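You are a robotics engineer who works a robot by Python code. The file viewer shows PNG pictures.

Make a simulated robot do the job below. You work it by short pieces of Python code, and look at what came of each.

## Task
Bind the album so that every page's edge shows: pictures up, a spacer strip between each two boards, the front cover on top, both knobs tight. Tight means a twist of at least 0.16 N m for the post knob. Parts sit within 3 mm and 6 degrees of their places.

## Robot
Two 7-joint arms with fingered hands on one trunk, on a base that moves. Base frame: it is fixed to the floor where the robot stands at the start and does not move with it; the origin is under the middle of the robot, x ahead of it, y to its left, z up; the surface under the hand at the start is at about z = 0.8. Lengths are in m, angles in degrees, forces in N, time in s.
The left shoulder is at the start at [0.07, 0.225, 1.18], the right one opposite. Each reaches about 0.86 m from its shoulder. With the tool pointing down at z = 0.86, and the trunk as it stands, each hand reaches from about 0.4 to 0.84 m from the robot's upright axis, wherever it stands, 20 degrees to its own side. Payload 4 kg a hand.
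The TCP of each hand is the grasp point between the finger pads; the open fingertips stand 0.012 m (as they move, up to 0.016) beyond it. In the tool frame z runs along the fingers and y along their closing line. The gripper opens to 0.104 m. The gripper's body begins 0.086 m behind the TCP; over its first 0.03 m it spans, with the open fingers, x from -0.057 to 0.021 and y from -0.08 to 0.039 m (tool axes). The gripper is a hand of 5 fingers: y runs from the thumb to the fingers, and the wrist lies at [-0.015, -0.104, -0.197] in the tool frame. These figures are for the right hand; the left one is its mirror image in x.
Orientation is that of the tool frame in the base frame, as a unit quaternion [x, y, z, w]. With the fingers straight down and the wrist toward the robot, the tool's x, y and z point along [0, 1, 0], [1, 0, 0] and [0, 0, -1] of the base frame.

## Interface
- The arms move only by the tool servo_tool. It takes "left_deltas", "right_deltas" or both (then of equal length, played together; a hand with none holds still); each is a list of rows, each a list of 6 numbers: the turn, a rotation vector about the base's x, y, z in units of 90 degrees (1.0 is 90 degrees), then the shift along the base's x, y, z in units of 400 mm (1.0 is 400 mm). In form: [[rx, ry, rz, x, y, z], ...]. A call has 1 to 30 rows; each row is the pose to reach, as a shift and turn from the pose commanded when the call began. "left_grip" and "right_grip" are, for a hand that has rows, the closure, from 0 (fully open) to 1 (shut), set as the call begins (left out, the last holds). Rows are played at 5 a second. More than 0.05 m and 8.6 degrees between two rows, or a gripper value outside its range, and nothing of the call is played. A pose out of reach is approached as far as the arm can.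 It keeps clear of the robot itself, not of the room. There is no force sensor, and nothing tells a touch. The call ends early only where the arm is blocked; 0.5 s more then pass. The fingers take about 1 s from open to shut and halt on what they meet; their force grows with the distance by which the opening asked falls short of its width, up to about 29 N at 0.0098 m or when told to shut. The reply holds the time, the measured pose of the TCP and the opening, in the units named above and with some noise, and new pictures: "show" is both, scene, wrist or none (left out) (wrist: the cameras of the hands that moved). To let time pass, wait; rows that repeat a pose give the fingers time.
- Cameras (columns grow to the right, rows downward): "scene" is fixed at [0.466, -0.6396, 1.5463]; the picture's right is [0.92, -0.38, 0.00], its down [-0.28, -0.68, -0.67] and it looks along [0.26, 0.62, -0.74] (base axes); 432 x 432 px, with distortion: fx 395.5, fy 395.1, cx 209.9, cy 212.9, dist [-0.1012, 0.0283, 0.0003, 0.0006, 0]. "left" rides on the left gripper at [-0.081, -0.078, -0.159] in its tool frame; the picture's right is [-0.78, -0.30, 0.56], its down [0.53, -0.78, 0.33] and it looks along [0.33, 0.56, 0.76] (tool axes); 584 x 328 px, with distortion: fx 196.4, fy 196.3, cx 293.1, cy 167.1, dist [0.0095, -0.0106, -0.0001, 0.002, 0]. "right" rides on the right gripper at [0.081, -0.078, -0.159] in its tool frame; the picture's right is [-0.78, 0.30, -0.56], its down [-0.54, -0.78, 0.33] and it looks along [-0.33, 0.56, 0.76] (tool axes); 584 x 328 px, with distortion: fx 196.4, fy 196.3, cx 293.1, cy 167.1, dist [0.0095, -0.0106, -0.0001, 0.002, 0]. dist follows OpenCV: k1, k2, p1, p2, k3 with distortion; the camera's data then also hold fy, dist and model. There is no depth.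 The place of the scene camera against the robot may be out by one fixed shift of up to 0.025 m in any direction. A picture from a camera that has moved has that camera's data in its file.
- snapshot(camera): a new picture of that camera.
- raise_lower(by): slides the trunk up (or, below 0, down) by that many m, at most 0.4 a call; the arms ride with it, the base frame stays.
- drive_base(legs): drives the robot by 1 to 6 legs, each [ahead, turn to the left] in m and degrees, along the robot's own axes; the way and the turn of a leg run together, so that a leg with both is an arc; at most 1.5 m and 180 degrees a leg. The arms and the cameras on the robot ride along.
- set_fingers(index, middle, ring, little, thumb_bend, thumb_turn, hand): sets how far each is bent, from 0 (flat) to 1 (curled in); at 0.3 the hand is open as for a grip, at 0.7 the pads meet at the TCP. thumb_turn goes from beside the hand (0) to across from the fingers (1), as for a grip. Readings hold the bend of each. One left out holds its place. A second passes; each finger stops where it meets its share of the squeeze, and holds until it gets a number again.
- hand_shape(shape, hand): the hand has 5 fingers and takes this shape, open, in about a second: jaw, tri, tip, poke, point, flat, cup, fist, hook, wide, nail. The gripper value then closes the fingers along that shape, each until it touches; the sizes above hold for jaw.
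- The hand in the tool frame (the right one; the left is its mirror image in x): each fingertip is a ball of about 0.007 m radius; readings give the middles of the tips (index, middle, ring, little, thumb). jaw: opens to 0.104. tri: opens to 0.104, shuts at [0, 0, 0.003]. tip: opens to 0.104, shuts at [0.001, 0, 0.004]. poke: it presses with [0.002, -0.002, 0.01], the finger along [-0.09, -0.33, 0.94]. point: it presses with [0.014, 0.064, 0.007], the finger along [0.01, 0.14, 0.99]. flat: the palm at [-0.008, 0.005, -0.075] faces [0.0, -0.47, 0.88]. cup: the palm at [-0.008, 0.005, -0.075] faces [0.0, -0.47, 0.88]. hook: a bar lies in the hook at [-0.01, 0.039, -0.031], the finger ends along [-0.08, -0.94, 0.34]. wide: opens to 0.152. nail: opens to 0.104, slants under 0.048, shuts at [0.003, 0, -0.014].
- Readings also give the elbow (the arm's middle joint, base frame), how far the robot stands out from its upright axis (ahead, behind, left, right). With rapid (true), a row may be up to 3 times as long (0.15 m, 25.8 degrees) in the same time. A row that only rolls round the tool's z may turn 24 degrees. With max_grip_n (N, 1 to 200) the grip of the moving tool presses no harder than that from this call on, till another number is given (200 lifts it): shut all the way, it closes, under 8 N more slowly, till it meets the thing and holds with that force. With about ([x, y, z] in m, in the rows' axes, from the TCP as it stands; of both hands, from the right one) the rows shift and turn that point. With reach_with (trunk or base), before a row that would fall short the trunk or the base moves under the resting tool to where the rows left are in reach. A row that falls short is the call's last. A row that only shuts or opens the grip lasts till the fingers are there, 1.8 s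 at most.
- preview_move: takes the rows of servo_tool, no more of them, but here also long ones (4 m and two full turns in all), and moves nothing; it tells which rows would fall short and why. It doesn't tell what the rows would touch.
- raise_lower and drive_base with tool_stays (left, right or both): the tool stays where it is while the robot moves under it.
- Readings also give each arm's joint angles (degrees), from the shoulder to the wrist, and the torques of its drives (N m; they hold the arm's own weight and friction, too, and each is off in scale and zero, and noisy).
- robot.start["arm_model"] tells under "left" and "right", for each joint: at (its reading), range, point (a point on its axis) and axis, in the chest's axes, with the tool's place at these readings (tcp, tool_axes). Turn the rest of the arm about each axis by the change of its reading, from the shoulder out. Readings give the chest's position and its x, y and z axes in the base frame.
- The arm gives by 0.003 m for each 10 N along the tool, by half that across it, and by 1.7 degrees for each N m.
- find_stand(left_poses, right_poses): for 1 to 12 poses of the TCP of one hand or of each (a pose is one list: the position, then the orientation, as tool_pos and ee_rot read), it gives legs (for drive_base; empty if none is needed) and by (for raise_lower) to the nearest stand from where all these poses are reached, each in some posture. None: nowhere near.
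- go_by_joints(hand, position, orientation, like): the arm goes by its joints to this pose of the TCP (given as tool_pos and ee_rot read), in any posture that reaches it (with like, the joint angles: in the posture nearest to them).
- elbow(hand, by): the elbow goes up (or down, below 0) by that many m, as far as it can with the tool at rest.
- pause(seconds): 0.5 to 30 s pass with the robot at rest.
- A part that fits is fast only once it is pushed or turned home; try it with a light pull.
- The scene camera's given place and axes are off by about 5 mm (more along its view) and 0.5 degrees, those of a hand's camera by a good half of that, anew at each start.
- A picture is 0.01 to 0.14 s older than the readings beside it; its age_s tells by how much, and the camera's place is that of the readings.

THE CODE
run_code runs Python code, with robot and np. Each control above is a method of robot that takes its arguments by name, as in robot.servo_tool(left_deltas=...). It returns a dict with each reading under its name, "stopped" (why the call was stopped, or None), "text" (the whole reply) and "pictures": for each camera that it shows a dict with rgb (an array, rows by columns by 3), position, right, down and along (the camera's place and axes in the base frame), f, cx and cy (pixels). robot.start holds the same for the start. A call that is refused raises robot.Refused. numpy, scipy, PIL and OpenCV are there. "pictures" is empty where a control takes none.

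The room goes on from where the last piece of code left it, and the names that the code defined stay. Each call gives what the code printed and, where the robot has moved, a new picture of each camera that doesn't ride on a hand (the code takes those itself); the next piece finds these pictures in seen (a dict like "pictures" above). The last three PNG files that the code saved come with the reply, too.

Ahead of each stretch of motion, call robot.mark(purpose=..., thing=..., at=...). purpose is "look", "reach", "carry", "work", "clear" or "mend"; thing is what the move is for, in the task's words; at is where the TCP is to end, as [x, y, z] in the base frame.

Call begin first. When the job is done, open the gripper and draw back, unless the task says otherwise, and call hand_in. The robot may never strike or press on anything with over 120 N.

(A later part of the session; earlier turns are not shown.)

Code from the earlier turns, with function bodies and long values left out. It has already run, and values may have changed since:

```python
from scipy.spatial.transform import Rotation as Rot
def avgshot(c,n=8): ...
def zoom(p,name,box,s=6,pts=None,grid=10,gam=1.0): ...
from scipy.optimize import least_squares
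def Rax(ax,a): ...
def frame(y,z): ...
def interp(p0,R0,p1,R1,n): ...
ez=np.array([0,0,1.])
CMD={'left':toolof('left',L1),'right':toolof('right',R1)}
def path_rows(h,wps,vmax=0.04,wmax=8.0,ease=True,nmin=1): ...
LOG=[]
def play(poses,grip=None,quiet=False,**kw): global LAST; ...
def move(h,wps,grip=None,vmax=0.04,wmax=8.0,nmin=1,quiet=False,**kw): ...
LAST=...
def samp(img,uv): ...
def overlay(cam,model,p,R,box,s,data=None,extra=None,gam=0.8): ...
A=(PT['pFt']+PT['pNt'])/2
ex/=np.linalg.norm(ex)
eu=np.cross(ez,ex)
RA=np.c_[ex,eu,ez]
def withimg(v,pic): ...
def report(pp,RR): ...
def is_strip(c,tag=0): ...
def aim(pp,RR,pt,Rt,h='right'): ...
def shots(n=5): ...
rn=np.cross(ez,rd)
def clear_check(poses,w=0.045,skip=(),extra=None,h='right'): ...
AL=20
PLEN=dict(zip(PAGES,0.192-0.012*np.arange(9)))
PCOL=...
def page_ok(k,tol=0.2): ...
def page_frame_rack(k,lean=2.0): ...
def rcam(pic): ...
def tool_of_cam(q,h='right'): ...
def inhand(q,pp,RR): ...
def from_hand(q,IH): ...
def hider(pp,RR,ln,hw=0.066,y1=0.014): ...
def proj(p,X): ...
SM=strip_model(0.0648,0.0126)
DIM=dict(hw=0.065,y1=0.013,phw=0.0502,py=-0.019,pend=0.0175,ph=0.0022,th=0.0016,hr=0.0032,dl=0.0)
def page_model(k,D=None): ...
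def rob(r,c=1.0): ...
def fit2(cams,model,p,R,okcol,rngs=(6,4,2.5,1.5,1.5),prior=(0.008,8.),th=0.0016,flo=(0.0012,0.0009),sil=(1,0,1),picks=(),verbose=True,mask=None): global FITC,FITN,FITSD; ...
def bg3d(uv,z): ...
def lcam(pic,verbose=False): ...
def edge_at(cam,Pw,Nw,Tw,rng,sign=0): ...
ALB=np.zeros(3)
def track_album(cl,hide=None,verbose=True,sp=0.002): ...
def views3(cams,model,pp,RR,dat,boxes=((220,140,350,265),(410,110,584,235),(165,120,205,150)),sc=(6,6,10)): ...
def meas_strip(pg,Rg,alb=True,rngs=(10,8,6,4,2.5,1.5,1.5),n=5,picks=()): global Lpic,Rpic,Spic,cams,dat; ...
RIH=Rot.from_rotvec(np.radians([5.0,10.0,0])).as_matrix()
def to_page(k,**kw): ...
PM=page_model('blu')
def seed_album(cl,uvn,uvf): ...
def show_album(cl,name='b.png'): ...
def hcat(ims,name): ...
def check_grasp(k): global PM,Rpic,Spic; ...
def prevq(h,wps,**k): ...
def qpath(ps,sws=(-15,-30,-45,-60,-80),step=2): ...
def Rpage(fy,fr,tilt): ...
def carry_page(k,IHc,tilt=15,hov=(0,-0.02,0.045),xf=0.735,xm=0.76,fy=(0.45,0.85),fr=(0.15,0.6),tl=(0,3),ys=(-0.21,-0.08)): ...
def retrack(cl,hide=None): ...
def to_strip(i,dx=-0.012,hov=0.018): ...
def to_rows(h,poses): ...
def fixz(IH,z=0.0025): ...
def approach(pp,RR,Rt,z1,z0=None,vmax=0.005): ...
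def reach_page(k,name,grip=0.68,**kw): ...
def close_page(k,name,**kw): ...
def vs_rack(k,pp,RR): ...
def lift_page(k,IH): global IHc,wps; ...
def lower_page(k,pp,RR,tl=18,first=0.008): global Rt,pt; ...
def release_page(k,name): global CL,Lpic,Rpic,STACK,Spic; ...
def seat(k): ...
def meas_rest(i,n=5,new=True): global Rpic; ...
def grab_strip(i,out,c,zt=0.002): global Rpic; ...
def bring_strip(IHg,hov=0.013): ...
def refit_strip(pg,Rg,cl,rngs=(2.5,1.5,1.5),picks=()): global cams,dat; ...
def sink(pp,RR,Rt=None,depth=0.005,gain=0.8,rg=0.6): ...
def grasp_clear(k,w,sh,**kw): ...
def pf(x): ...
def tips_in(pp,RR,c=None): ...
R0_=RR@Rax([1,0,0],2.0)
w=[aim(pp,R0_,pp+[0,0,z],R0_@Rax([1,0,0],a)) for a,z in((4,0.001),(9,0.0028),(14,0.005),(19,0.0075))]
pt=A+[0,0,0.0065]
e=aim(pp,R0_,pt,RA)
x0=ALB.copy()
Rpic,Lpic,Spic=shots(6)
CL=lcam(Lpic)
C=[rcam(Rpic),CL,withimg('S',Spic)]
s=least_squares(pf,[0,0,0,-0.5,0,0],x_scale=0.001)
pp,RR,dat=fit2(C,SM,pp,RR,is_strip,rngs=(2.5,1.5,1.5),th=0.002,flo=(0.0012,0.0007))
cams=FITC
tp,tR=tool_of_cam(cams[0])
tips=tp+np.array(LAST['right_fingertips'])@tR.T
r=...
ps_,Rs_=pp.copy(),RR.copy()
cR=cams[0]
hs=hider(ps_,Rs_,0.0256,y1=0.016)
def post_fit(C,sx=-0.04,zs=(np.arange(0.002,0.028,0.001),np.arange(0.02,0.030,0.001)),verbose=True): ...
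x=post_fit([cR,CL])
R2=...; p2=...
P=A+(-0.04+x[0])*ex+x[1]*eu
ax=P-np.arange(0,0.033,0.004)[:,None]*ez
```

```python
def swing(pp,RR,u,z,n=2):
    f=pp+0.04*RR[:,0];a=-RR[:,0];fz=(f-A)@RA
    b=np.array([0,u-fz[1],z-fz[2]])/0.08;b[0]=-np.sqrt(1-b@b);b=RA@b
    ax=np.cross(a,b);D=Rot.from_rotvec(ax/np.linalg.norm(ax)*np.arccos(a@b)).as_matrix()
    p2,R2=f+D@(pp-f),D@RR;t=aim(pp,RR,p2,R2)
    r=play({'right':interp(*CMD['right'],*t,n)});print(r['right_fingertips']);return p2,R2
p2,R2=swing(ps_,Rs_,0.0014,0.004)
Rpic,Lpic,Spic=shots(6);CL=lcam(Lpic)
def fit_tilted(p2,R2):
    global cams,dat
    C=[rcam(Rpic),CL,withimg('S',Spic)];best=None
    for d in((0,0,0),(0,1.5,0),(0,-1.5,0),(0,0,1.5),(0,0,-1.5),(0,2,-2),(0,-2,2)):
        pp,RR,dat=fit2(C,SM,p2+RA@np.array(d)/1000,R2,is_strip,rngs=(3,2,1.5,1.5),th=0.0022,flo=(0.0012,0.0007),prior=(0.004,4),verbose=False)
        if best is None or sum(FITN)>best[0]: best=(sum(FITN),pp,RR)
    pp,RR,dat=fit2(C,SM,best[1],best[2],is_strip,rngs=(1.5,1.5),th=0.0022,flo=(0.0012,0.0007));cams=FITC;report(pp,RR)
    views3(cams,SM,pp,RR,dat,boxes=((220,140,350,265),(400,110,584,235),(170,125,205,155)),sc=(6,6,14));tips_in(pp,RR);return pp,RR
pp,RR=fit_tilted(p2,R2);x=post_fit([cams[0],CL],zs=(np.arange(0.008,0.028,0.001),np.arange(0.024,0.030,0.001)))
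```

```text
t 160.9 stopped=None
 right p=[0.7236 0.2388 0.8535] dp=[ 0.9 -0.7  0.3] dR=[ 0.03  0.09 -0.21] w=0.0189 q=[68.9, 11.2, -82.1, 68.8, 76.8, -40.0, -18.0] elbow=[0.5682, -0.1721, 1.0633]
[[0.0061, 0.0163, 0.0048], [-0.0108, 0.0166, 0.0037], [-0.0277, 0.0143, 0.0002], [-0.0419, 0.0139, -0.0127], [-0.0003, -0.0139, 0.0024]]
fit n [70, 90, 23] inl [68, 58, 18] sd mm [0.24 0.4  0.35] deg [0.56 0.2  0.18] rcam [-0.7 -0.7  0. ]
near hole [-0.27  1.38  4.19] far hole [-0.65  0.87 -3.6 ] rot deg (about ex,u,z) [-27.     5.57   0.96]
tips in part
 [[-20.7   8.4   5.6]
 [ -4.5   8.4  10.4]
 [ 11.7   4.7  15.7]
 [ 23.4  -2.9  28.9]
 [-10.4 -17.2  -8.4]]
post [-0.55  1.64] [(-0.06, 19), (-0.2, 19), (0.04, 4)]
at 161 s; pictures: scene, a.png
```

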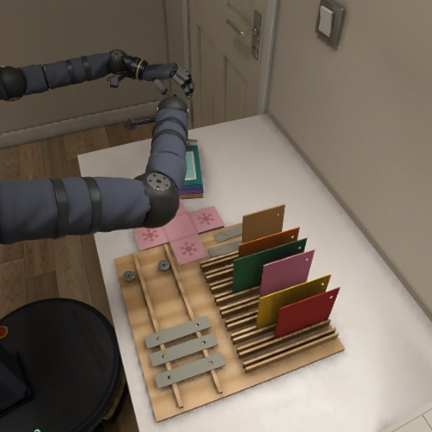

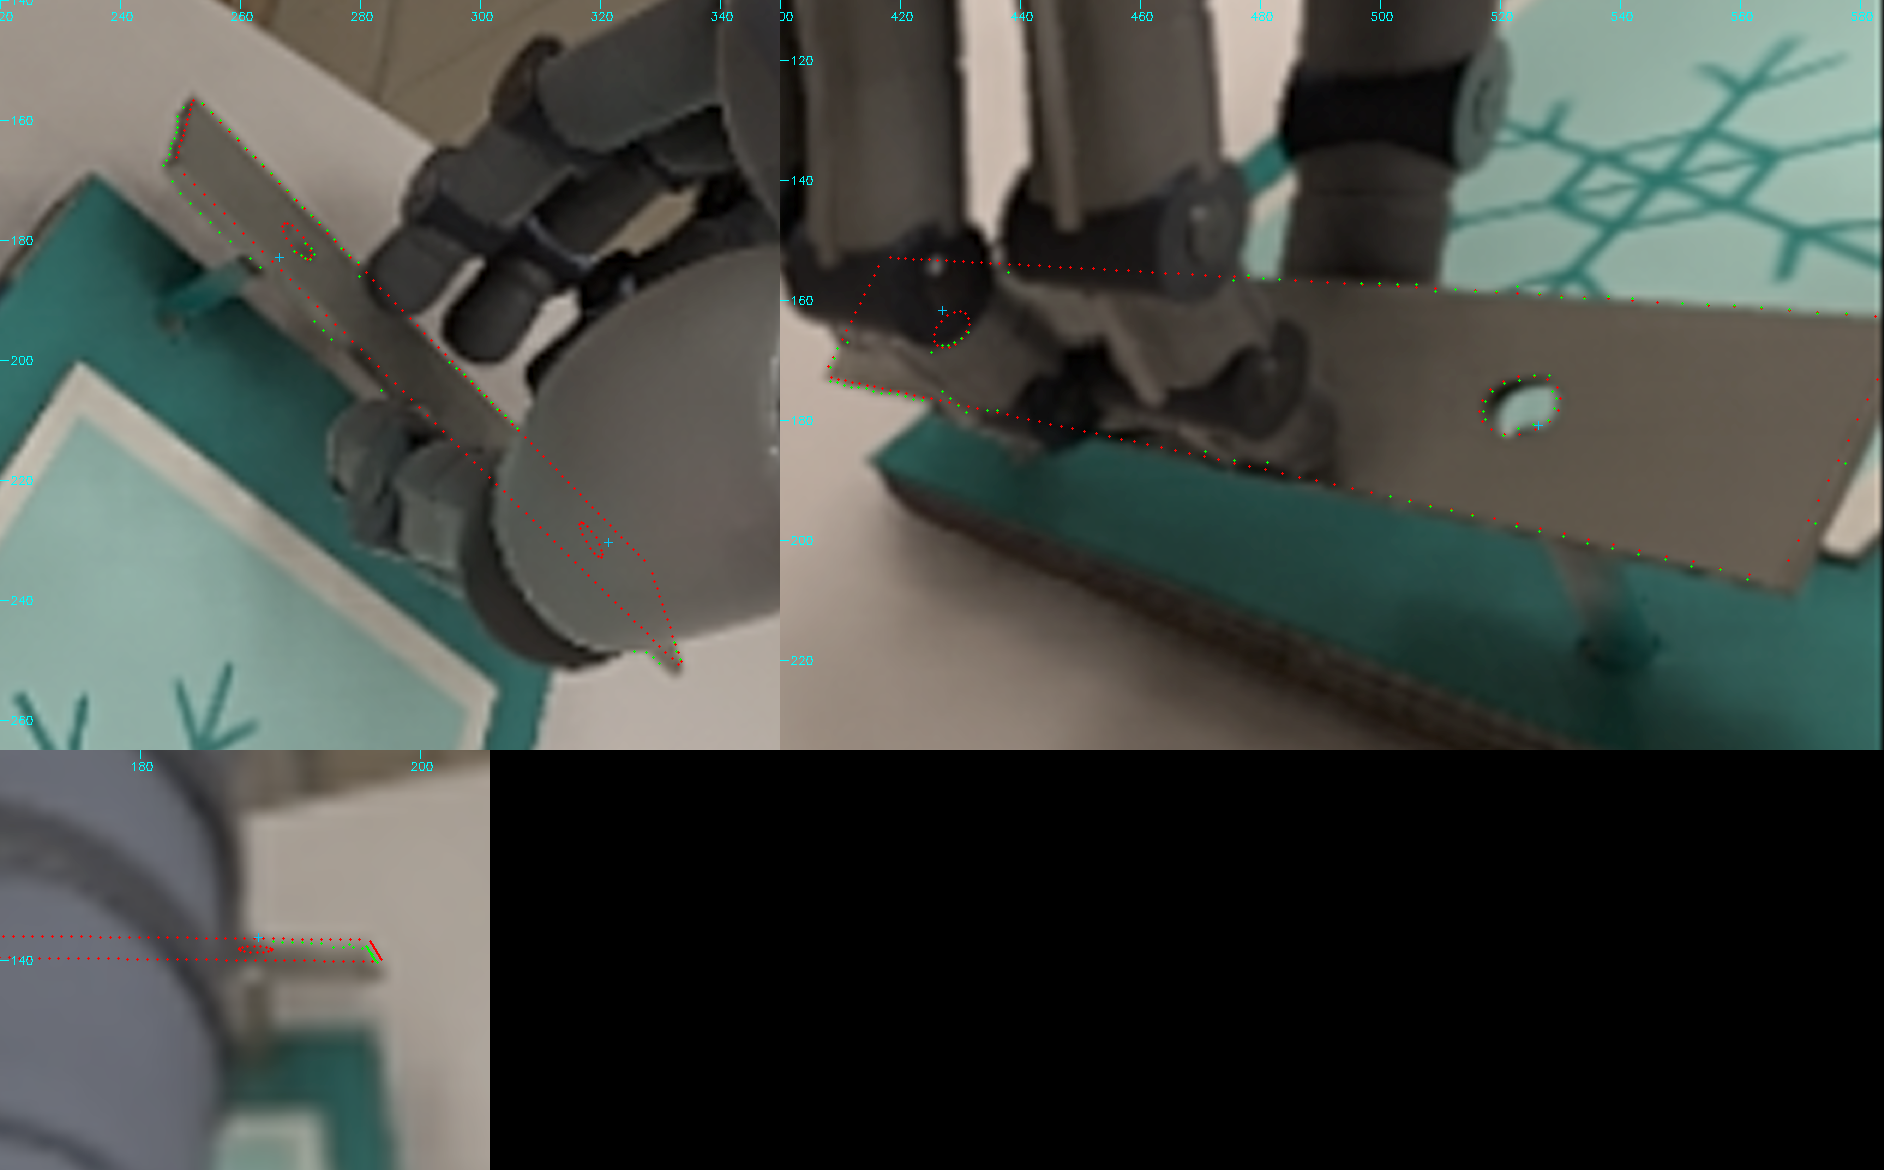

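```python
p2,R2=swing(pp,RR,0.0018,-0.003,n=3)
Rpic,Lpic,Spic=shots(6);CL=lcam(Lpic)
pp,RR=fit_tilted(p2,R2)
zoom(Lpic,'b.png',(495,155,560,215),14,gam=.7);
```

```text
t 161.8 stopped=None
 right p=[0.7216 0.2398 0.8497] dp=[-0.6 -0.1  1.3] dR=[0.21 0.04 0.1 ] w=0.0188 q=[69.7, 11.5, -85.5, 71.7, 68.7, -37.7, -11.7] elbow=[0.5732, -0.1713, 1.0664]
[[0.006, 0.0145, 0.0038], [-0.0108, 0.0166, 0.0037], [-0.0277, 0.0143, 0.0002], [-0.042, 0.013, -0.0126], [-0.0003, -0.0139, 0.0024]]
fit n [86, 76, 26] inl [59, 64, 20] sd mm [0.23 0.41 0.41] deg [0.62 0.25 0.17] rcam [-0.4 -0.5 -0.1]
near hole [-1.79  2.79 -1.27] far hole [-1.84  1.62 -3.83] rot deg (about ex,u,z) [-28.95   2.01  -0.35]
tips in part
 [[-19.9   6.7   4.6]
 [ -4.    8.4  10.2]
 [ 12.    4.5  15.7]
 [ 23.5  -4.4  28.3]
 [ -9.7 -16.5  -9.6]]
at 162 s; pictures: scene, a.png, b.png
```

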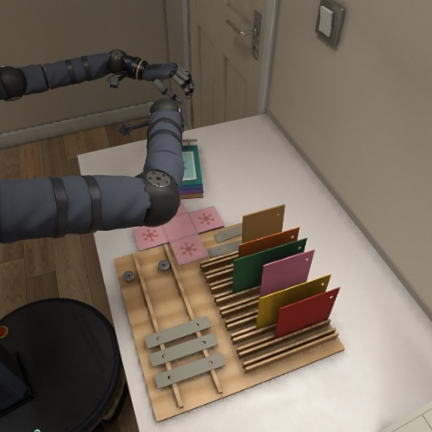

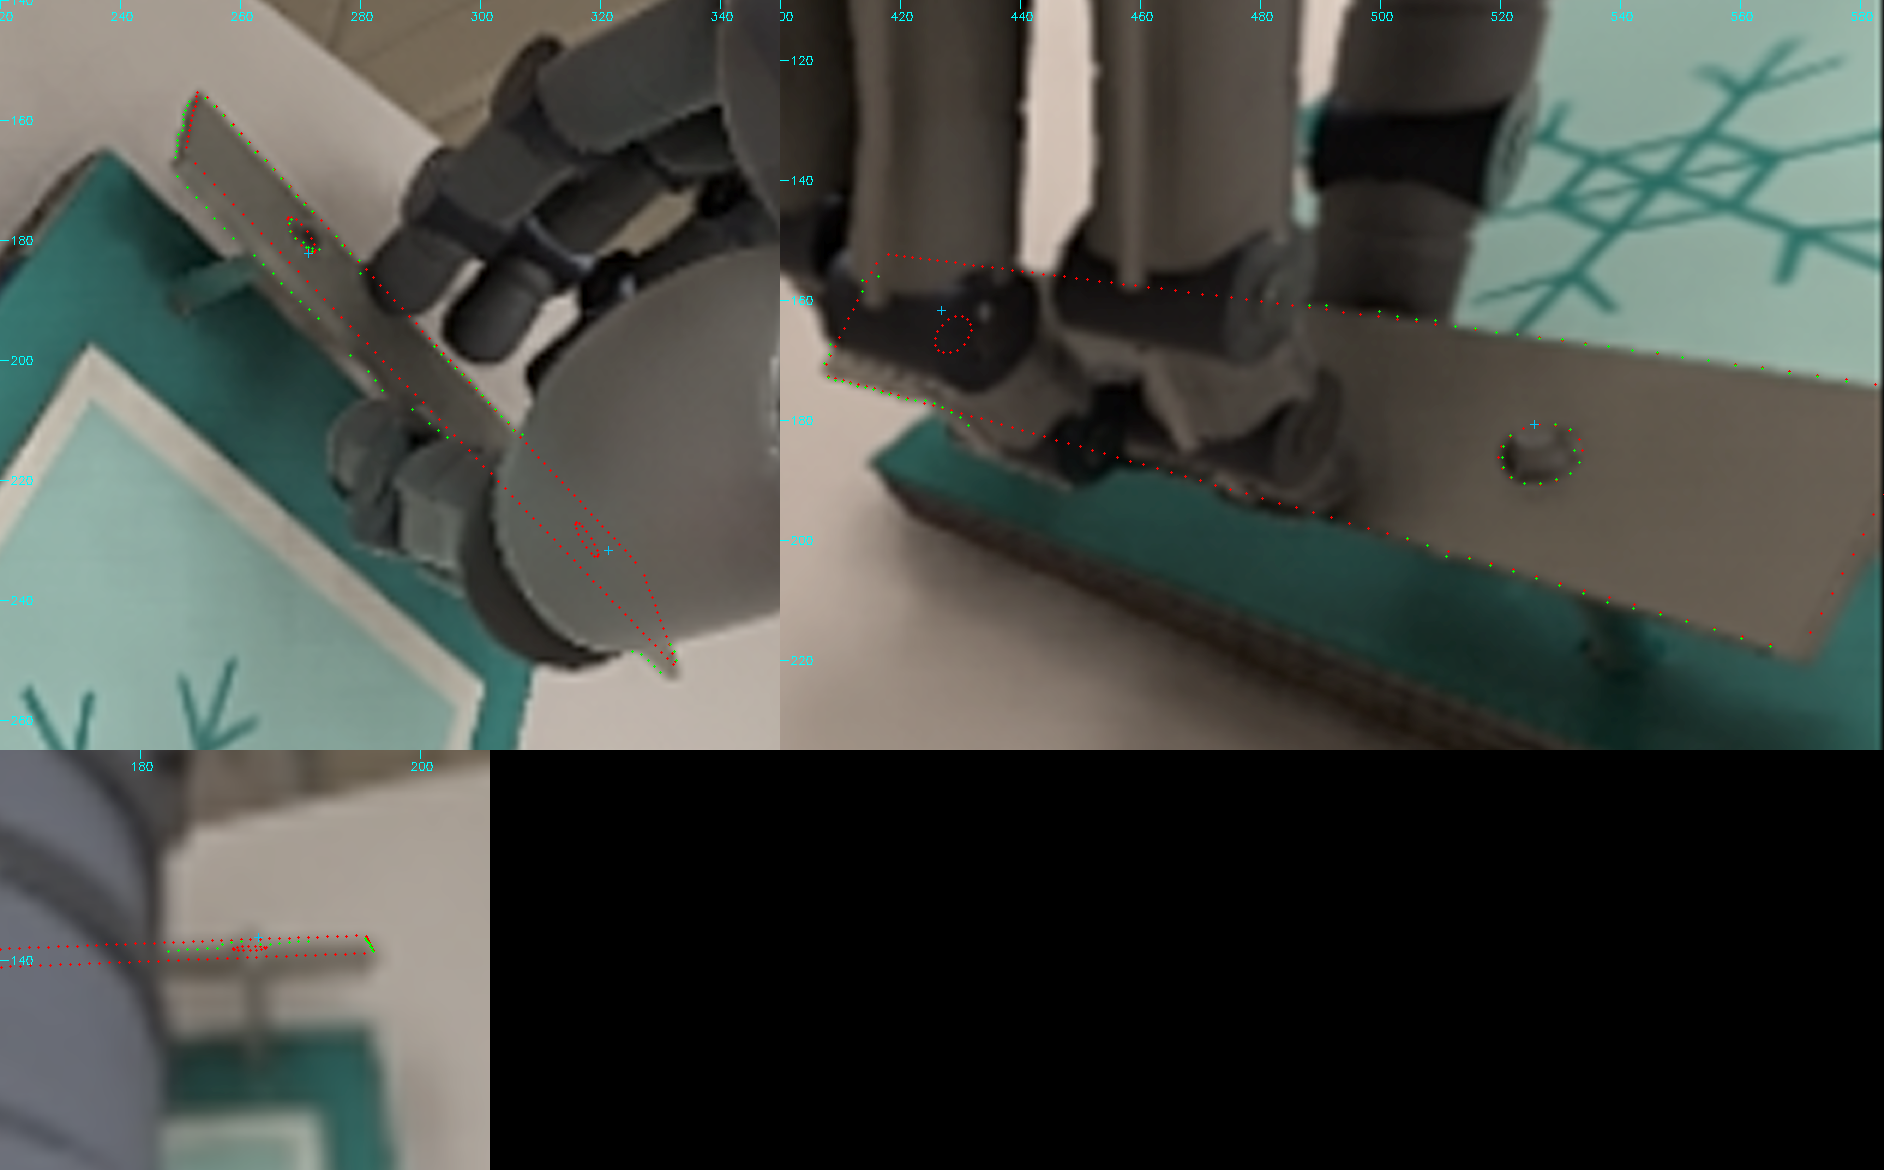

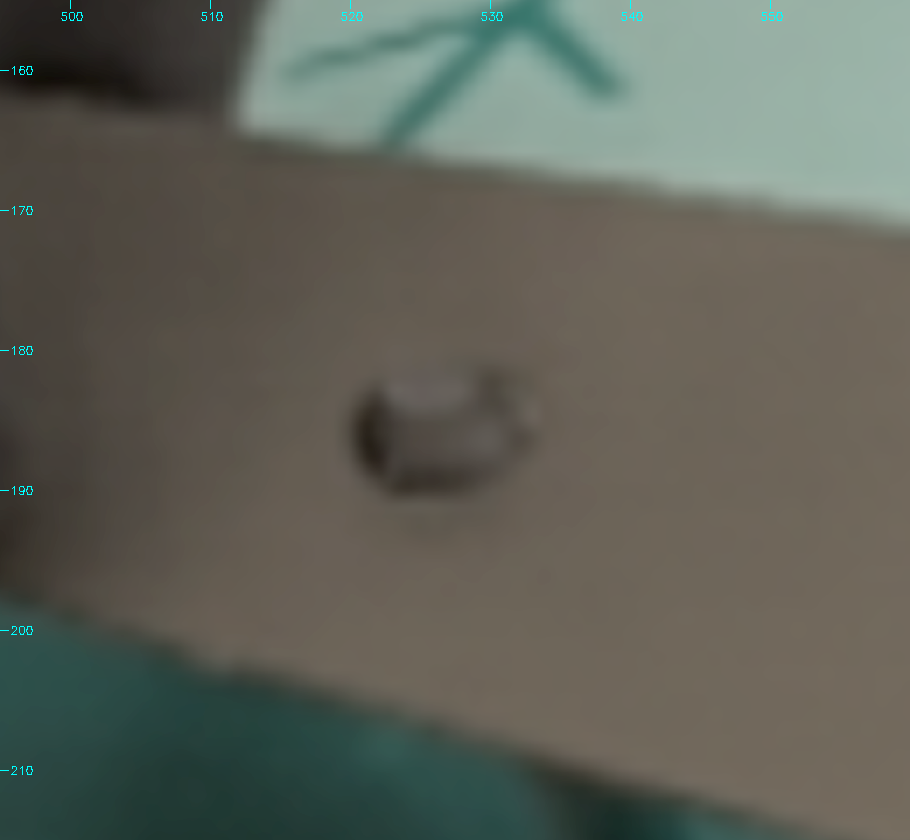

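```python
r=play({'right':[CMD['right']]},{'right':0.64})
Rpic,Lpic,Spic=shots(5);CL=lcam(Lpic)
hcat([zoom(Rpic,None,(190,130,370,295),5,gam=.8,grid=20),zoom(Lpic,None,(394,100,584,265),5,gam=.8,grid=20)],'a.png')
```

```text
t 163.3 stopped=None
 right p=[0.7225 0.2401 0.8478] dp=[ 0.3  0.2 -0.6] dR=[-0.    0.17  0.08] w=0.0362 q=[69.7, 11.5, -85.6, 71.5, 68.8, -37.7, -11.8] elbow=[0.5732, -0.1713, 1.0664]
at 163 s; pictures: scene, a.png
```

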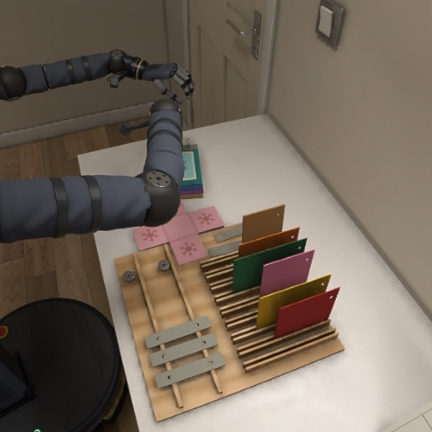

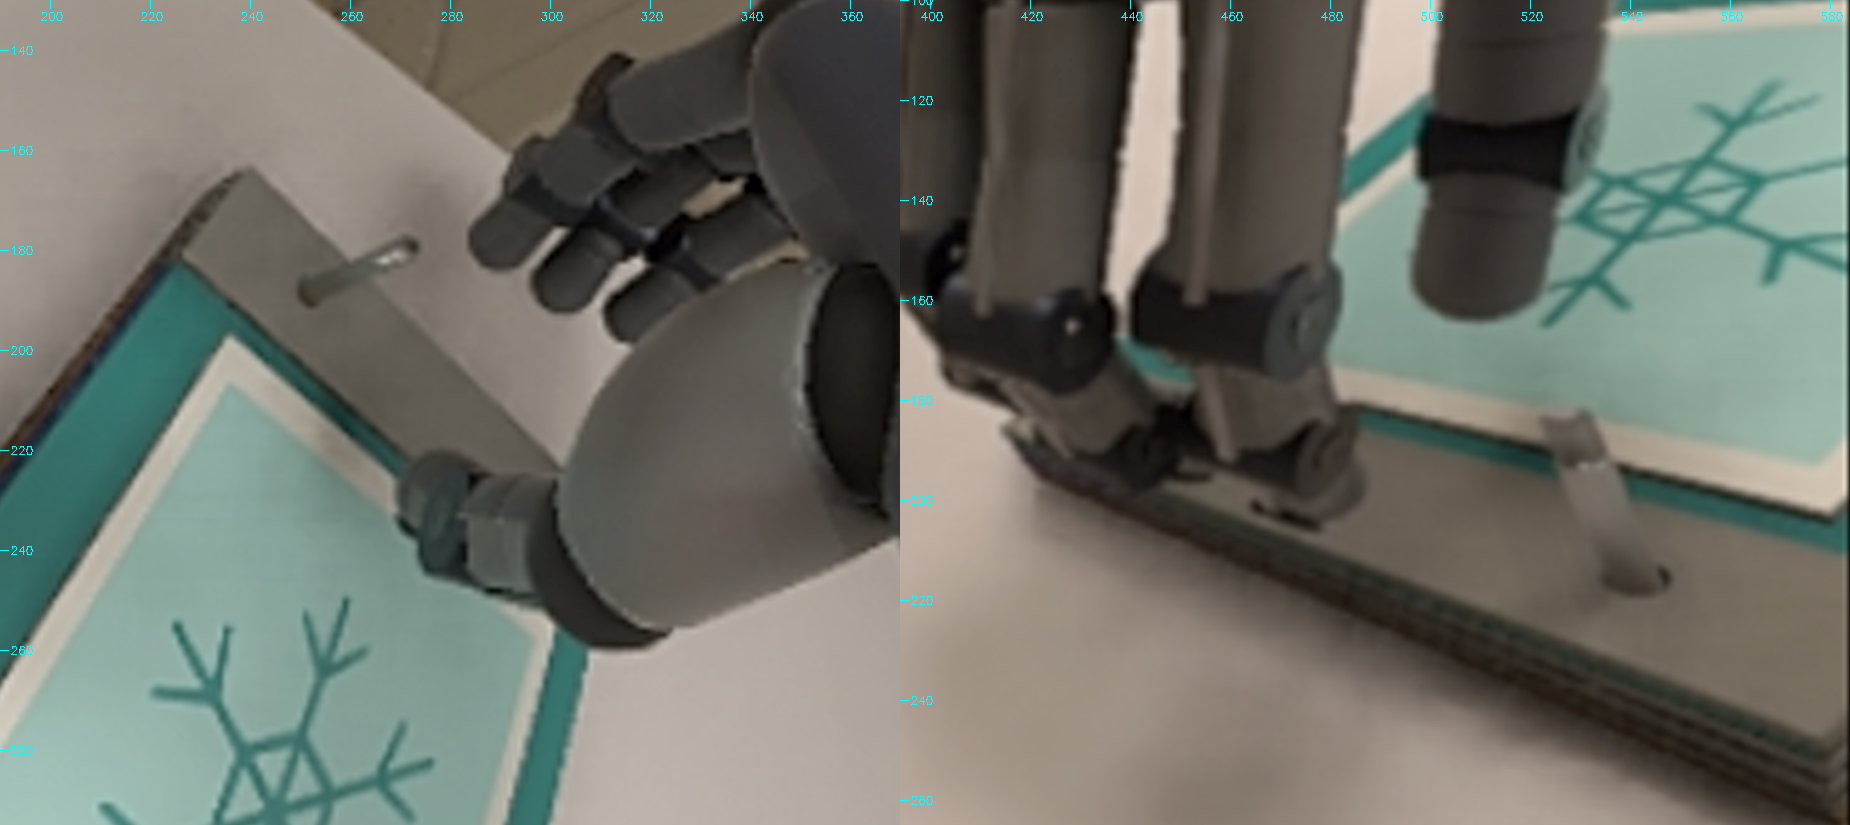

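```python
STACK=0.8171
def page_IHn(k,depth=None,X=0.030,sh=None):
    depth=depth or GOPT.get(k,{}).get('depth',0.029);sh=GOPT.get(k,{}).get('sh',0) if sh is None else sh
    z=np.cos(np.radians(AL))*np.array([0,1.,0])-np.sin(np.radians(AL))*np.array([1.,0,0]); Rt=frame([0,0,-1.],z)
    R=Rt.T@RIH; G=np.array([X,0.013-PLEN[k]+depth,sh]); return np.array([0,-0.0025,0])-R@G,R
GOPT={'gr':dict(depth=0.026,sh=-0.0025)}
print(grasp_clear('gr',0.024,0))
wps=to_page('gr');ps=path_rows('right',wps);ok=prevq('right',wps);print(ok);clear_check(ps[:-2],0.024)
if ok[0]:
    robot.mark(purpose='reach',thing='green page',at=wps[-1][0].tolist())
    r=move('right',wps[:-1],grip=0.77)
    p2,R2=check_grasp('gr')
    CL=lcam(avgshot('left',5));retrack(CL);show_album(CL)
```

```text
{'gr': (np.float64(8.5), np.float64(2.5)), 'or': (np.float64(38.8), np.float64(1.8)), 'pi': (np.float64(12.4), np.float64(35.9))}
(True, 27, 'every row is in reach')
clear {'gr': (0.008, 24), 'or': (0.013, 24), 'pi': (0.038, 24), 'pNt': (0.025, 0), 'pFt': (0.027, 0), 'layer3': (0.036, 0)}
t 168.9 stopped=None
 right p=[ 0.6872 -0.2674  0.938 ] dp=[-0.   0.5  1.2] dR=[-0.04 -0.14 -0.18] w=0.0269 q=[-2.4, 28.9, -21.3, 123.8, -56.7, -95.8, 141.4] elbow=[0.2964, -0.339, 0.8887]
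fit n [7] inl [5] sd mm [1.77 1.75 1.83] deg [0.67 0.84 0.84] rcam [ 0. -0. -0.]
vs map [ 0.5  0.3 -0.3] [-1.1  0.2 -0.8]
tips in page (x up, from free end, off face) mm
 [[ 72.    6.6 -28.3]
 [ 55.9   1.5 -30.1]
 [ 41.   -8.3 -32.1]
 [ 32.4 -25.4 -33.8]
 [ 60.6   6.   10.4]]
album mm [ 7.51 -0.34] deg -2.53 sd [0.19 0.16] {'p0-1': (-0.01, 15), 'p0+1': (-0.03, 23), 't0': (0.11, 7), 'p1-1': (-0.07, 23), 'p1+1': (0.01, 26), 't1': (-0.05, 7), 'edge': (0.13, 48)}
at 169 s; pictures: scene, a.png, b.png
```

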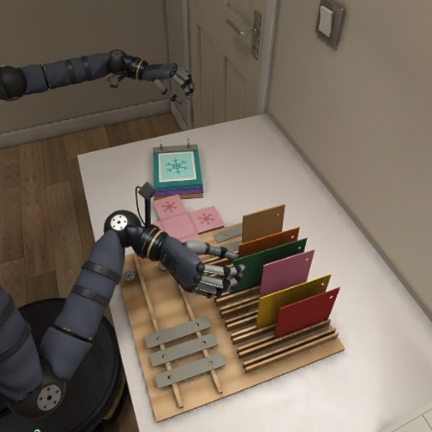

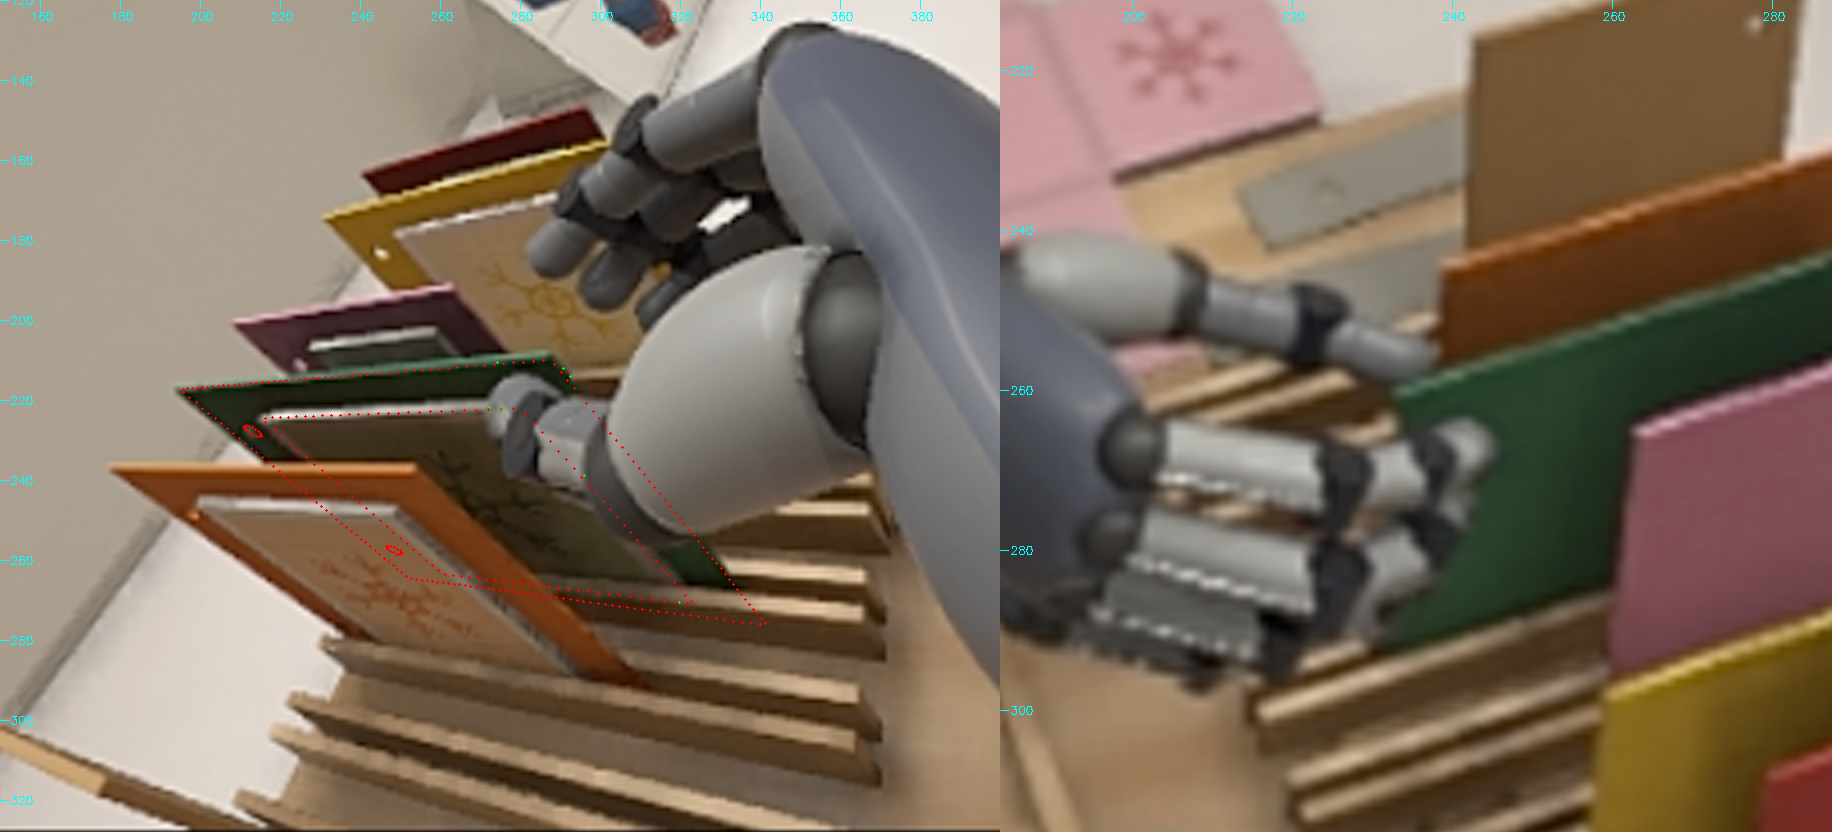

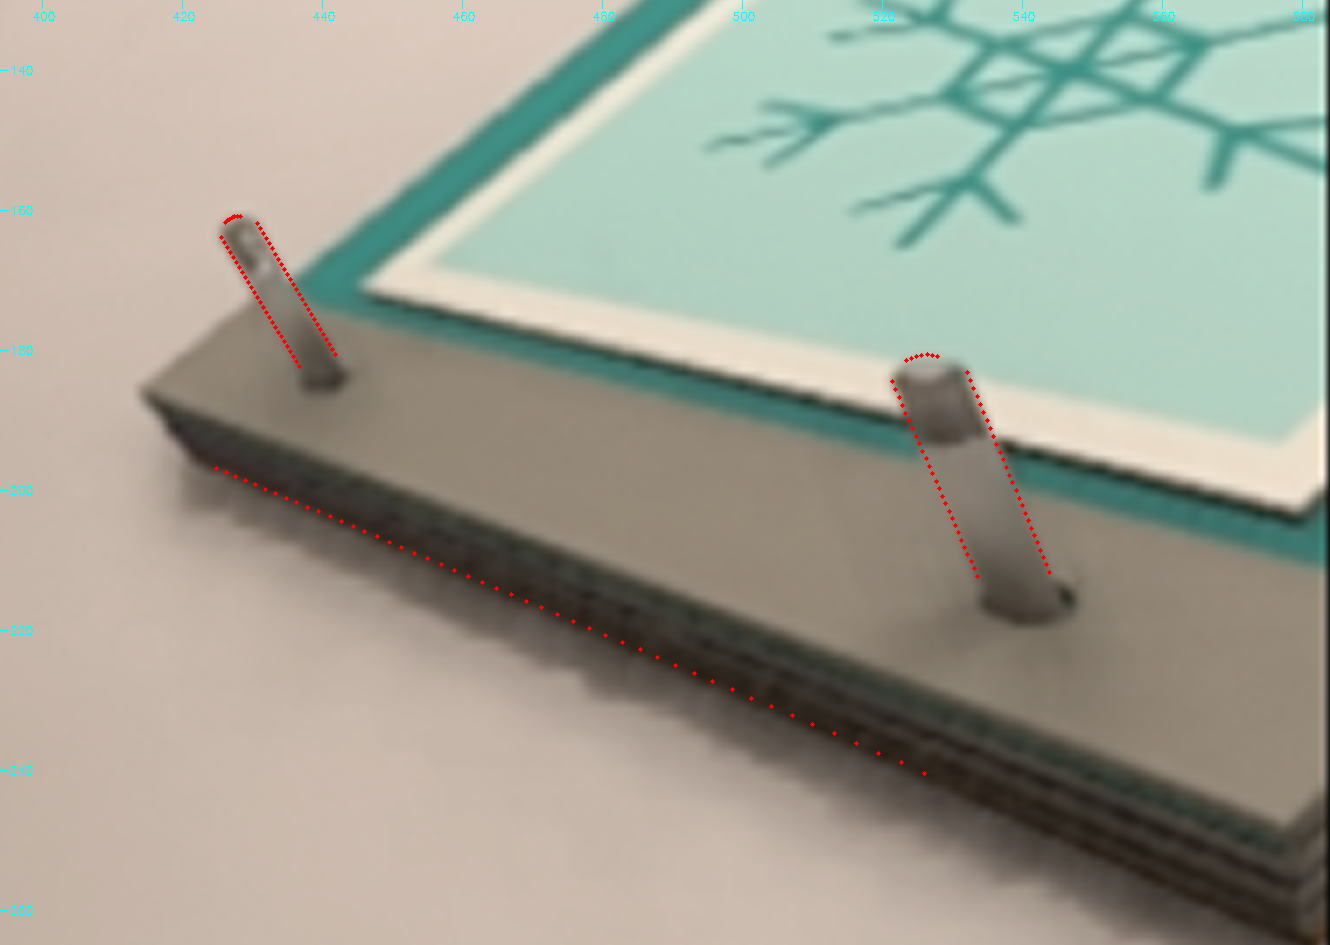

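```python
def page_ok(k,tol=0.2):
    cs=[np.array(c,float)/np.linalg.norm(c) for c in [PCOL[k]]+PC2.get(k,[])]
    def ok(c,tag):
        n=np.linalg.norm(c)+1e-6
        if tag==2: return n>90 and c.min()/c.max()>0.62
        return n>18 and min(np.linalg.norm(c/n-c0) for c0 in cs)<tol
    return ok
PC2={}
def sample_col(k,c,pp,RR,pts=None):
    pts=pts or [[0.058,-PLEN[k]*f,0] for f in(0.1,0.4,0.7)]
    o=[samp(c['rgb'].astype(np.float32),proj(c,pp+RR@np.array(X)))[0] for X in pts];print(np.round(o));return [tuple(x) for x in o]
PC2['gr']=sample_col('gr',rcam(Rpic),*page_frame_rack('gr'))
p2,R2=check_grasp('gr')
```

```text
[[16. 20.  9.]
 [18. 21.  9.]
 [18. 24. 11.]]
fit n [73] inl [67] sd mm [1.6  0.92 0.9 ] deg [0.54 0.45 0.35] rcam [ 0. -0.  0.]
vs map [ 0.6  1.4 -1. ] [-1.3  0.1 -0.4]
tips in page (x up, from free end, off face) mm
 [[ 72.8   6.6 -28.7]
 [ 56.7   1.4 -30.4]
 [ 41.9  -8.5 -32.3]
 [ 33.3 -25.6 -33.8]
 [ 61.6   6.2  10. ]]
at 169 s; pictures: a.png
```

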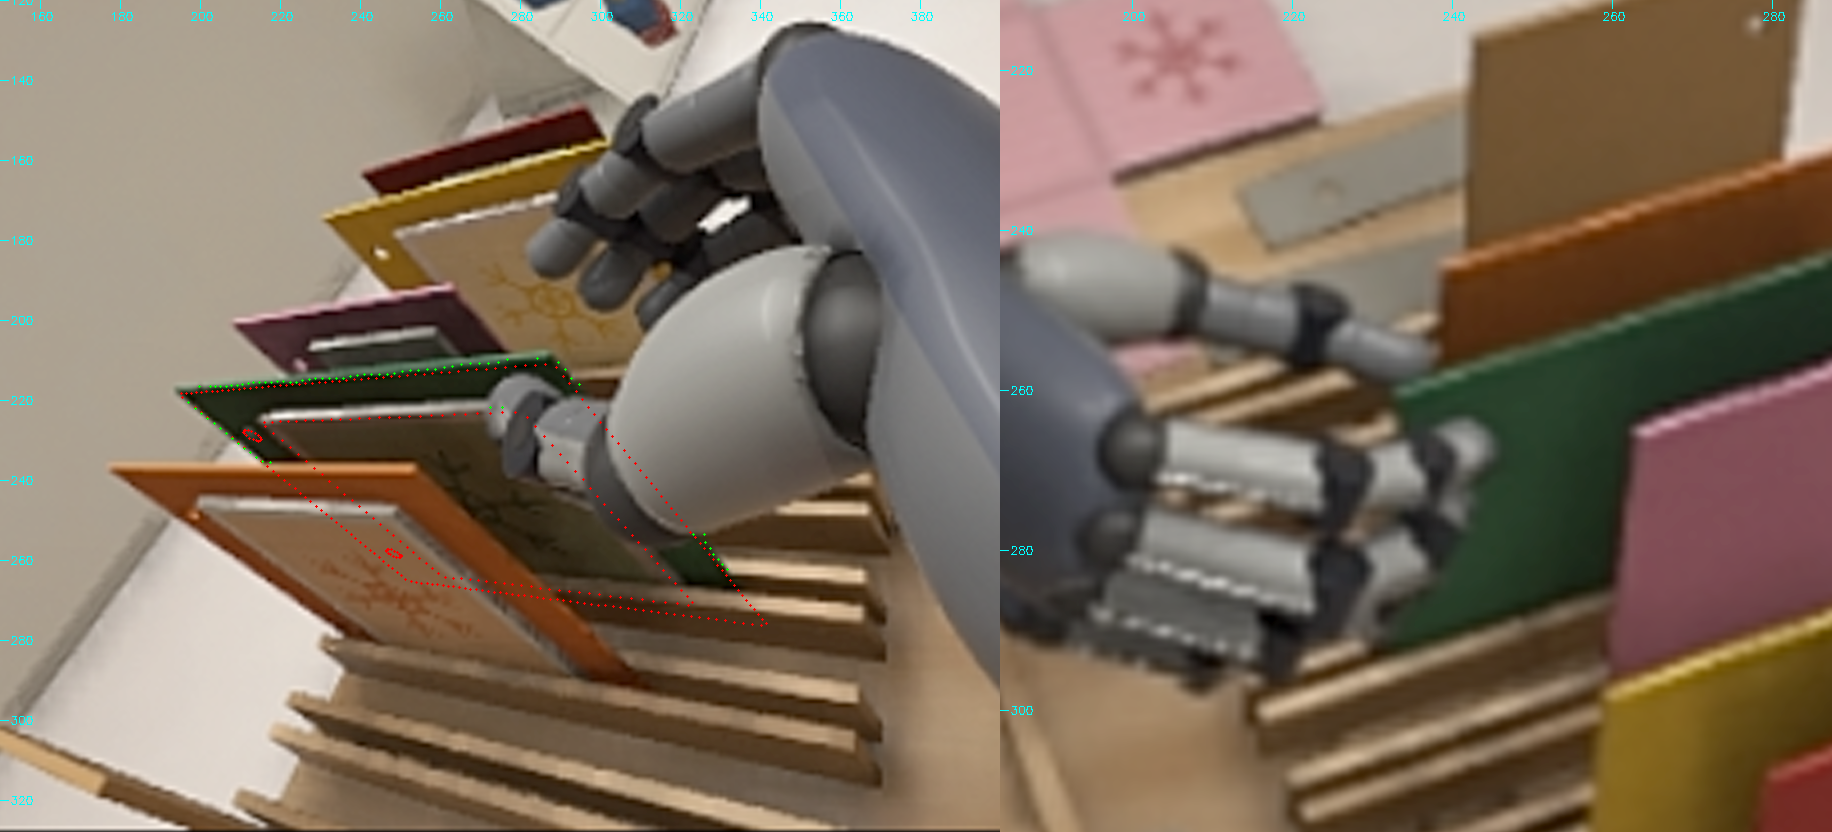

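```python
g,Rg=wps[-1];p,R=CMD['right']
r=move('right',[(g+0.002*rn,Rg)],vmax=0.02)
p2,R2=check_grasp('gr')
if np.linalg.norm(p2-page_frame_rack('gr')[0])<0.005: pp,RR,IH=close_page('gr','green page',sh=-0.0005)
```

```text
t 170.1 stopped=None
 right p=[ 0.7096 -0.2654  0.9018] dp=[-1.   1.4 -1.8] dR=[-0.04 -0.05 -0.19] w=0.0268 q=[-0.6, 27.6, -22.5, 115.2, -56.9, -92.3, 146.8] elbow=[0.301, -0.3324, 0.8826]
fit n [73] inl [68] sd mm [1.51 0.57 0.7 ] deg [0.54 0.37 0.43] rcam [-0. -0. -0.]
vs map [ 0.3  0.3 -2. ] [-1.3  0.  -0.4]
tips in page (x up, from free end, off face) mm
 [[ 37.6  28.7 -23.6]
 [ 21.5  23.5 -25.3]
 [  6.8  13.6 -27.2]
 [ -1.8  -3.6 -28.7]
 [ 26.3  28.4  15.1]]
t 171.8 stopped=None
 right p=[ 0.7098 -0.2656  0.9021] dp=[-0.8  1.2 -1.5] dR=[ 0.06  0.02 -0.13] w=0.0013 q=[-0.5, 27.6, -22.5, 115.3, -56.8, -92.3, 146.8] elbow=[0.3052, -0.3314, 0.8856]
[[0.0057, 0.0069, 0.0033], [-0.0114, 0.0044, 0.0033], [-0.0276, 0.0013, 0.0011], [-0.0422, 0.0029, -0.0122], [0.0011, -0.0088, 0.0018]]
fit n [83, 62] inl [73, 48] sd mm [0.81 0.49 0.57] deg [0.23 0.28 0.25] rcam [ 0.1  0.  -0.1]
in hand vs guess: grip pt mm [0.2 4.1 3.9] rot(page axes) [ 0.3 -4.3 -0.8]
vs rack [ 2.4 -6.6 -1. ] [-4.3 -0.5  0.1]
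at 172 s; pictures: scene, a.png
```

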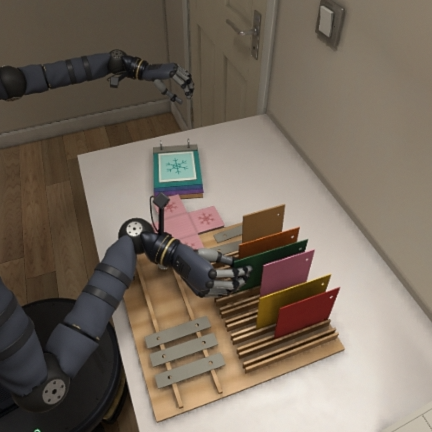

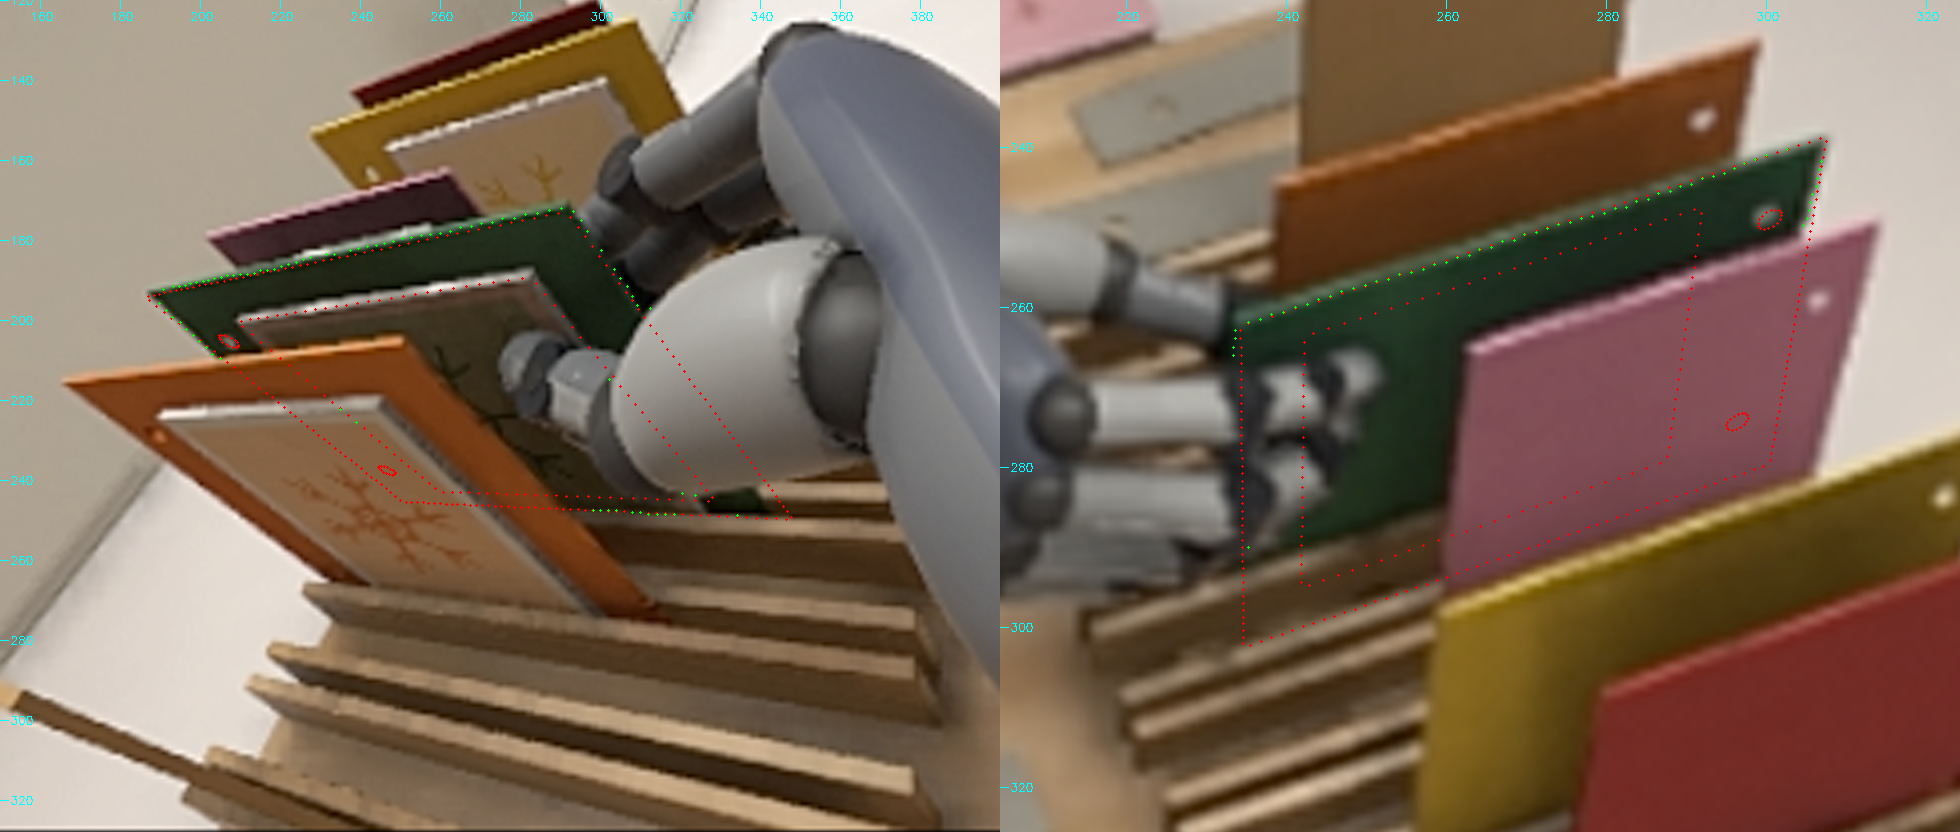

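```python
PCOL['gr']=(36,68,40)
def page_inhand(k,IH0,rngs=(8,6,4,2.5,1.5,1.5),prior=(0.004,5)):
    global Rpic,Spic,PM
    Rpic=avgshot('right',4);Spic=avgshot('scene',4);c=rcam(Rpic);s=withimg('S',Spic);PM=page_model(k)
    pp,RR,d=fit2([c,s],PM,*from_hand(c,IH0),page_ok(k),rngs=rngs,prior=prior,sil=(1,1),flo=(0.0005,0.0004),mask=lambda j,c,P:P[:,2]<0.833)
    IH=inhand(FITC[0],pp,RR);print('in hand vs guess: grip pt mm',((IH[0]+IH[1]@[0.03,0.042-PLEN[k],0]-IH0[0]-IH0[1]@[0.03,0.042-PLEN[k],0])*1000).round(1),'rot(page axes)',np.degrees(Rot.from_matrix(IH0[1].T@IH[1]).as_rotvec()).round(1))
    a=overlay(FITC[0],PM,pp,RR,(150,120,400,328),4,d[0]);uv=proj(s,pp+RR@[0,-PLEN[k]/2,0])[0]
    b=overlay(s,PM,pp,RR,(uv[0]-60,uv[1]-52,uv[0]+60,uv[1]+52),8,d[1]);hcat([a,b],'a.png')
    return pp,RR,IH
def settled(k,**kw):
    p,R=page_IHn(k,**kw);G=np.array([0.03,0.042-PLEN[k],0]);R2=R@Rot.from_rotvec(np.radians([-2.5,4,1.5])).as_matrix();return p+R@G-R2@G,R2
pp,RR,IH=lift_page('gr',settled('gr',sh=0))
```

```text
t 173.0 stopped=None
 right p=[ 0.7104 -0.2658  0.9382] dp=[-0.2  1.  -0.4] dR=[0.09 0.03 0.03] w=0.0000 q=[1.3, 27.7, -20.8, 120.1, -55.4, -94.2, 140.4] elbow=[0.3133, -0.3315, 0.8829]
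[[0.0041, 0.0055, 0.0044], [-0.0116, 0.0022, 0.0039], [-0.0273, -0.0011, 0.0002], [-0.0414, 0.0016, -0.0124], [0.0005, -0.0078, 0.002]]
fit n [154, 76] inl [137, 61] sd mm [0.57 0.41 0.51] deg [0.22 0.19 0.15] rcam [ 0.2 -0.   0.1]
in hand vs guess: grip pt mm [-0.4  2.5  3.5] rot(page axes) [-0.8  3.4 -0.7]
vs rack [ 0.7 -5.2 31.2] [ 7.5  0.5 -3.6]
clear {'or': (0.016, 0), 'pi': (0.02, 0), 'cov': (0.038, 13)}
clear {'or': (0.016, 0), 'pi': (0.019, 0), 'cov': (0.023, 6), 'slots': (0.026, 0)}
(True, 20, 'every row is in reach')
at 173 s; pictures: scene, a.png
```

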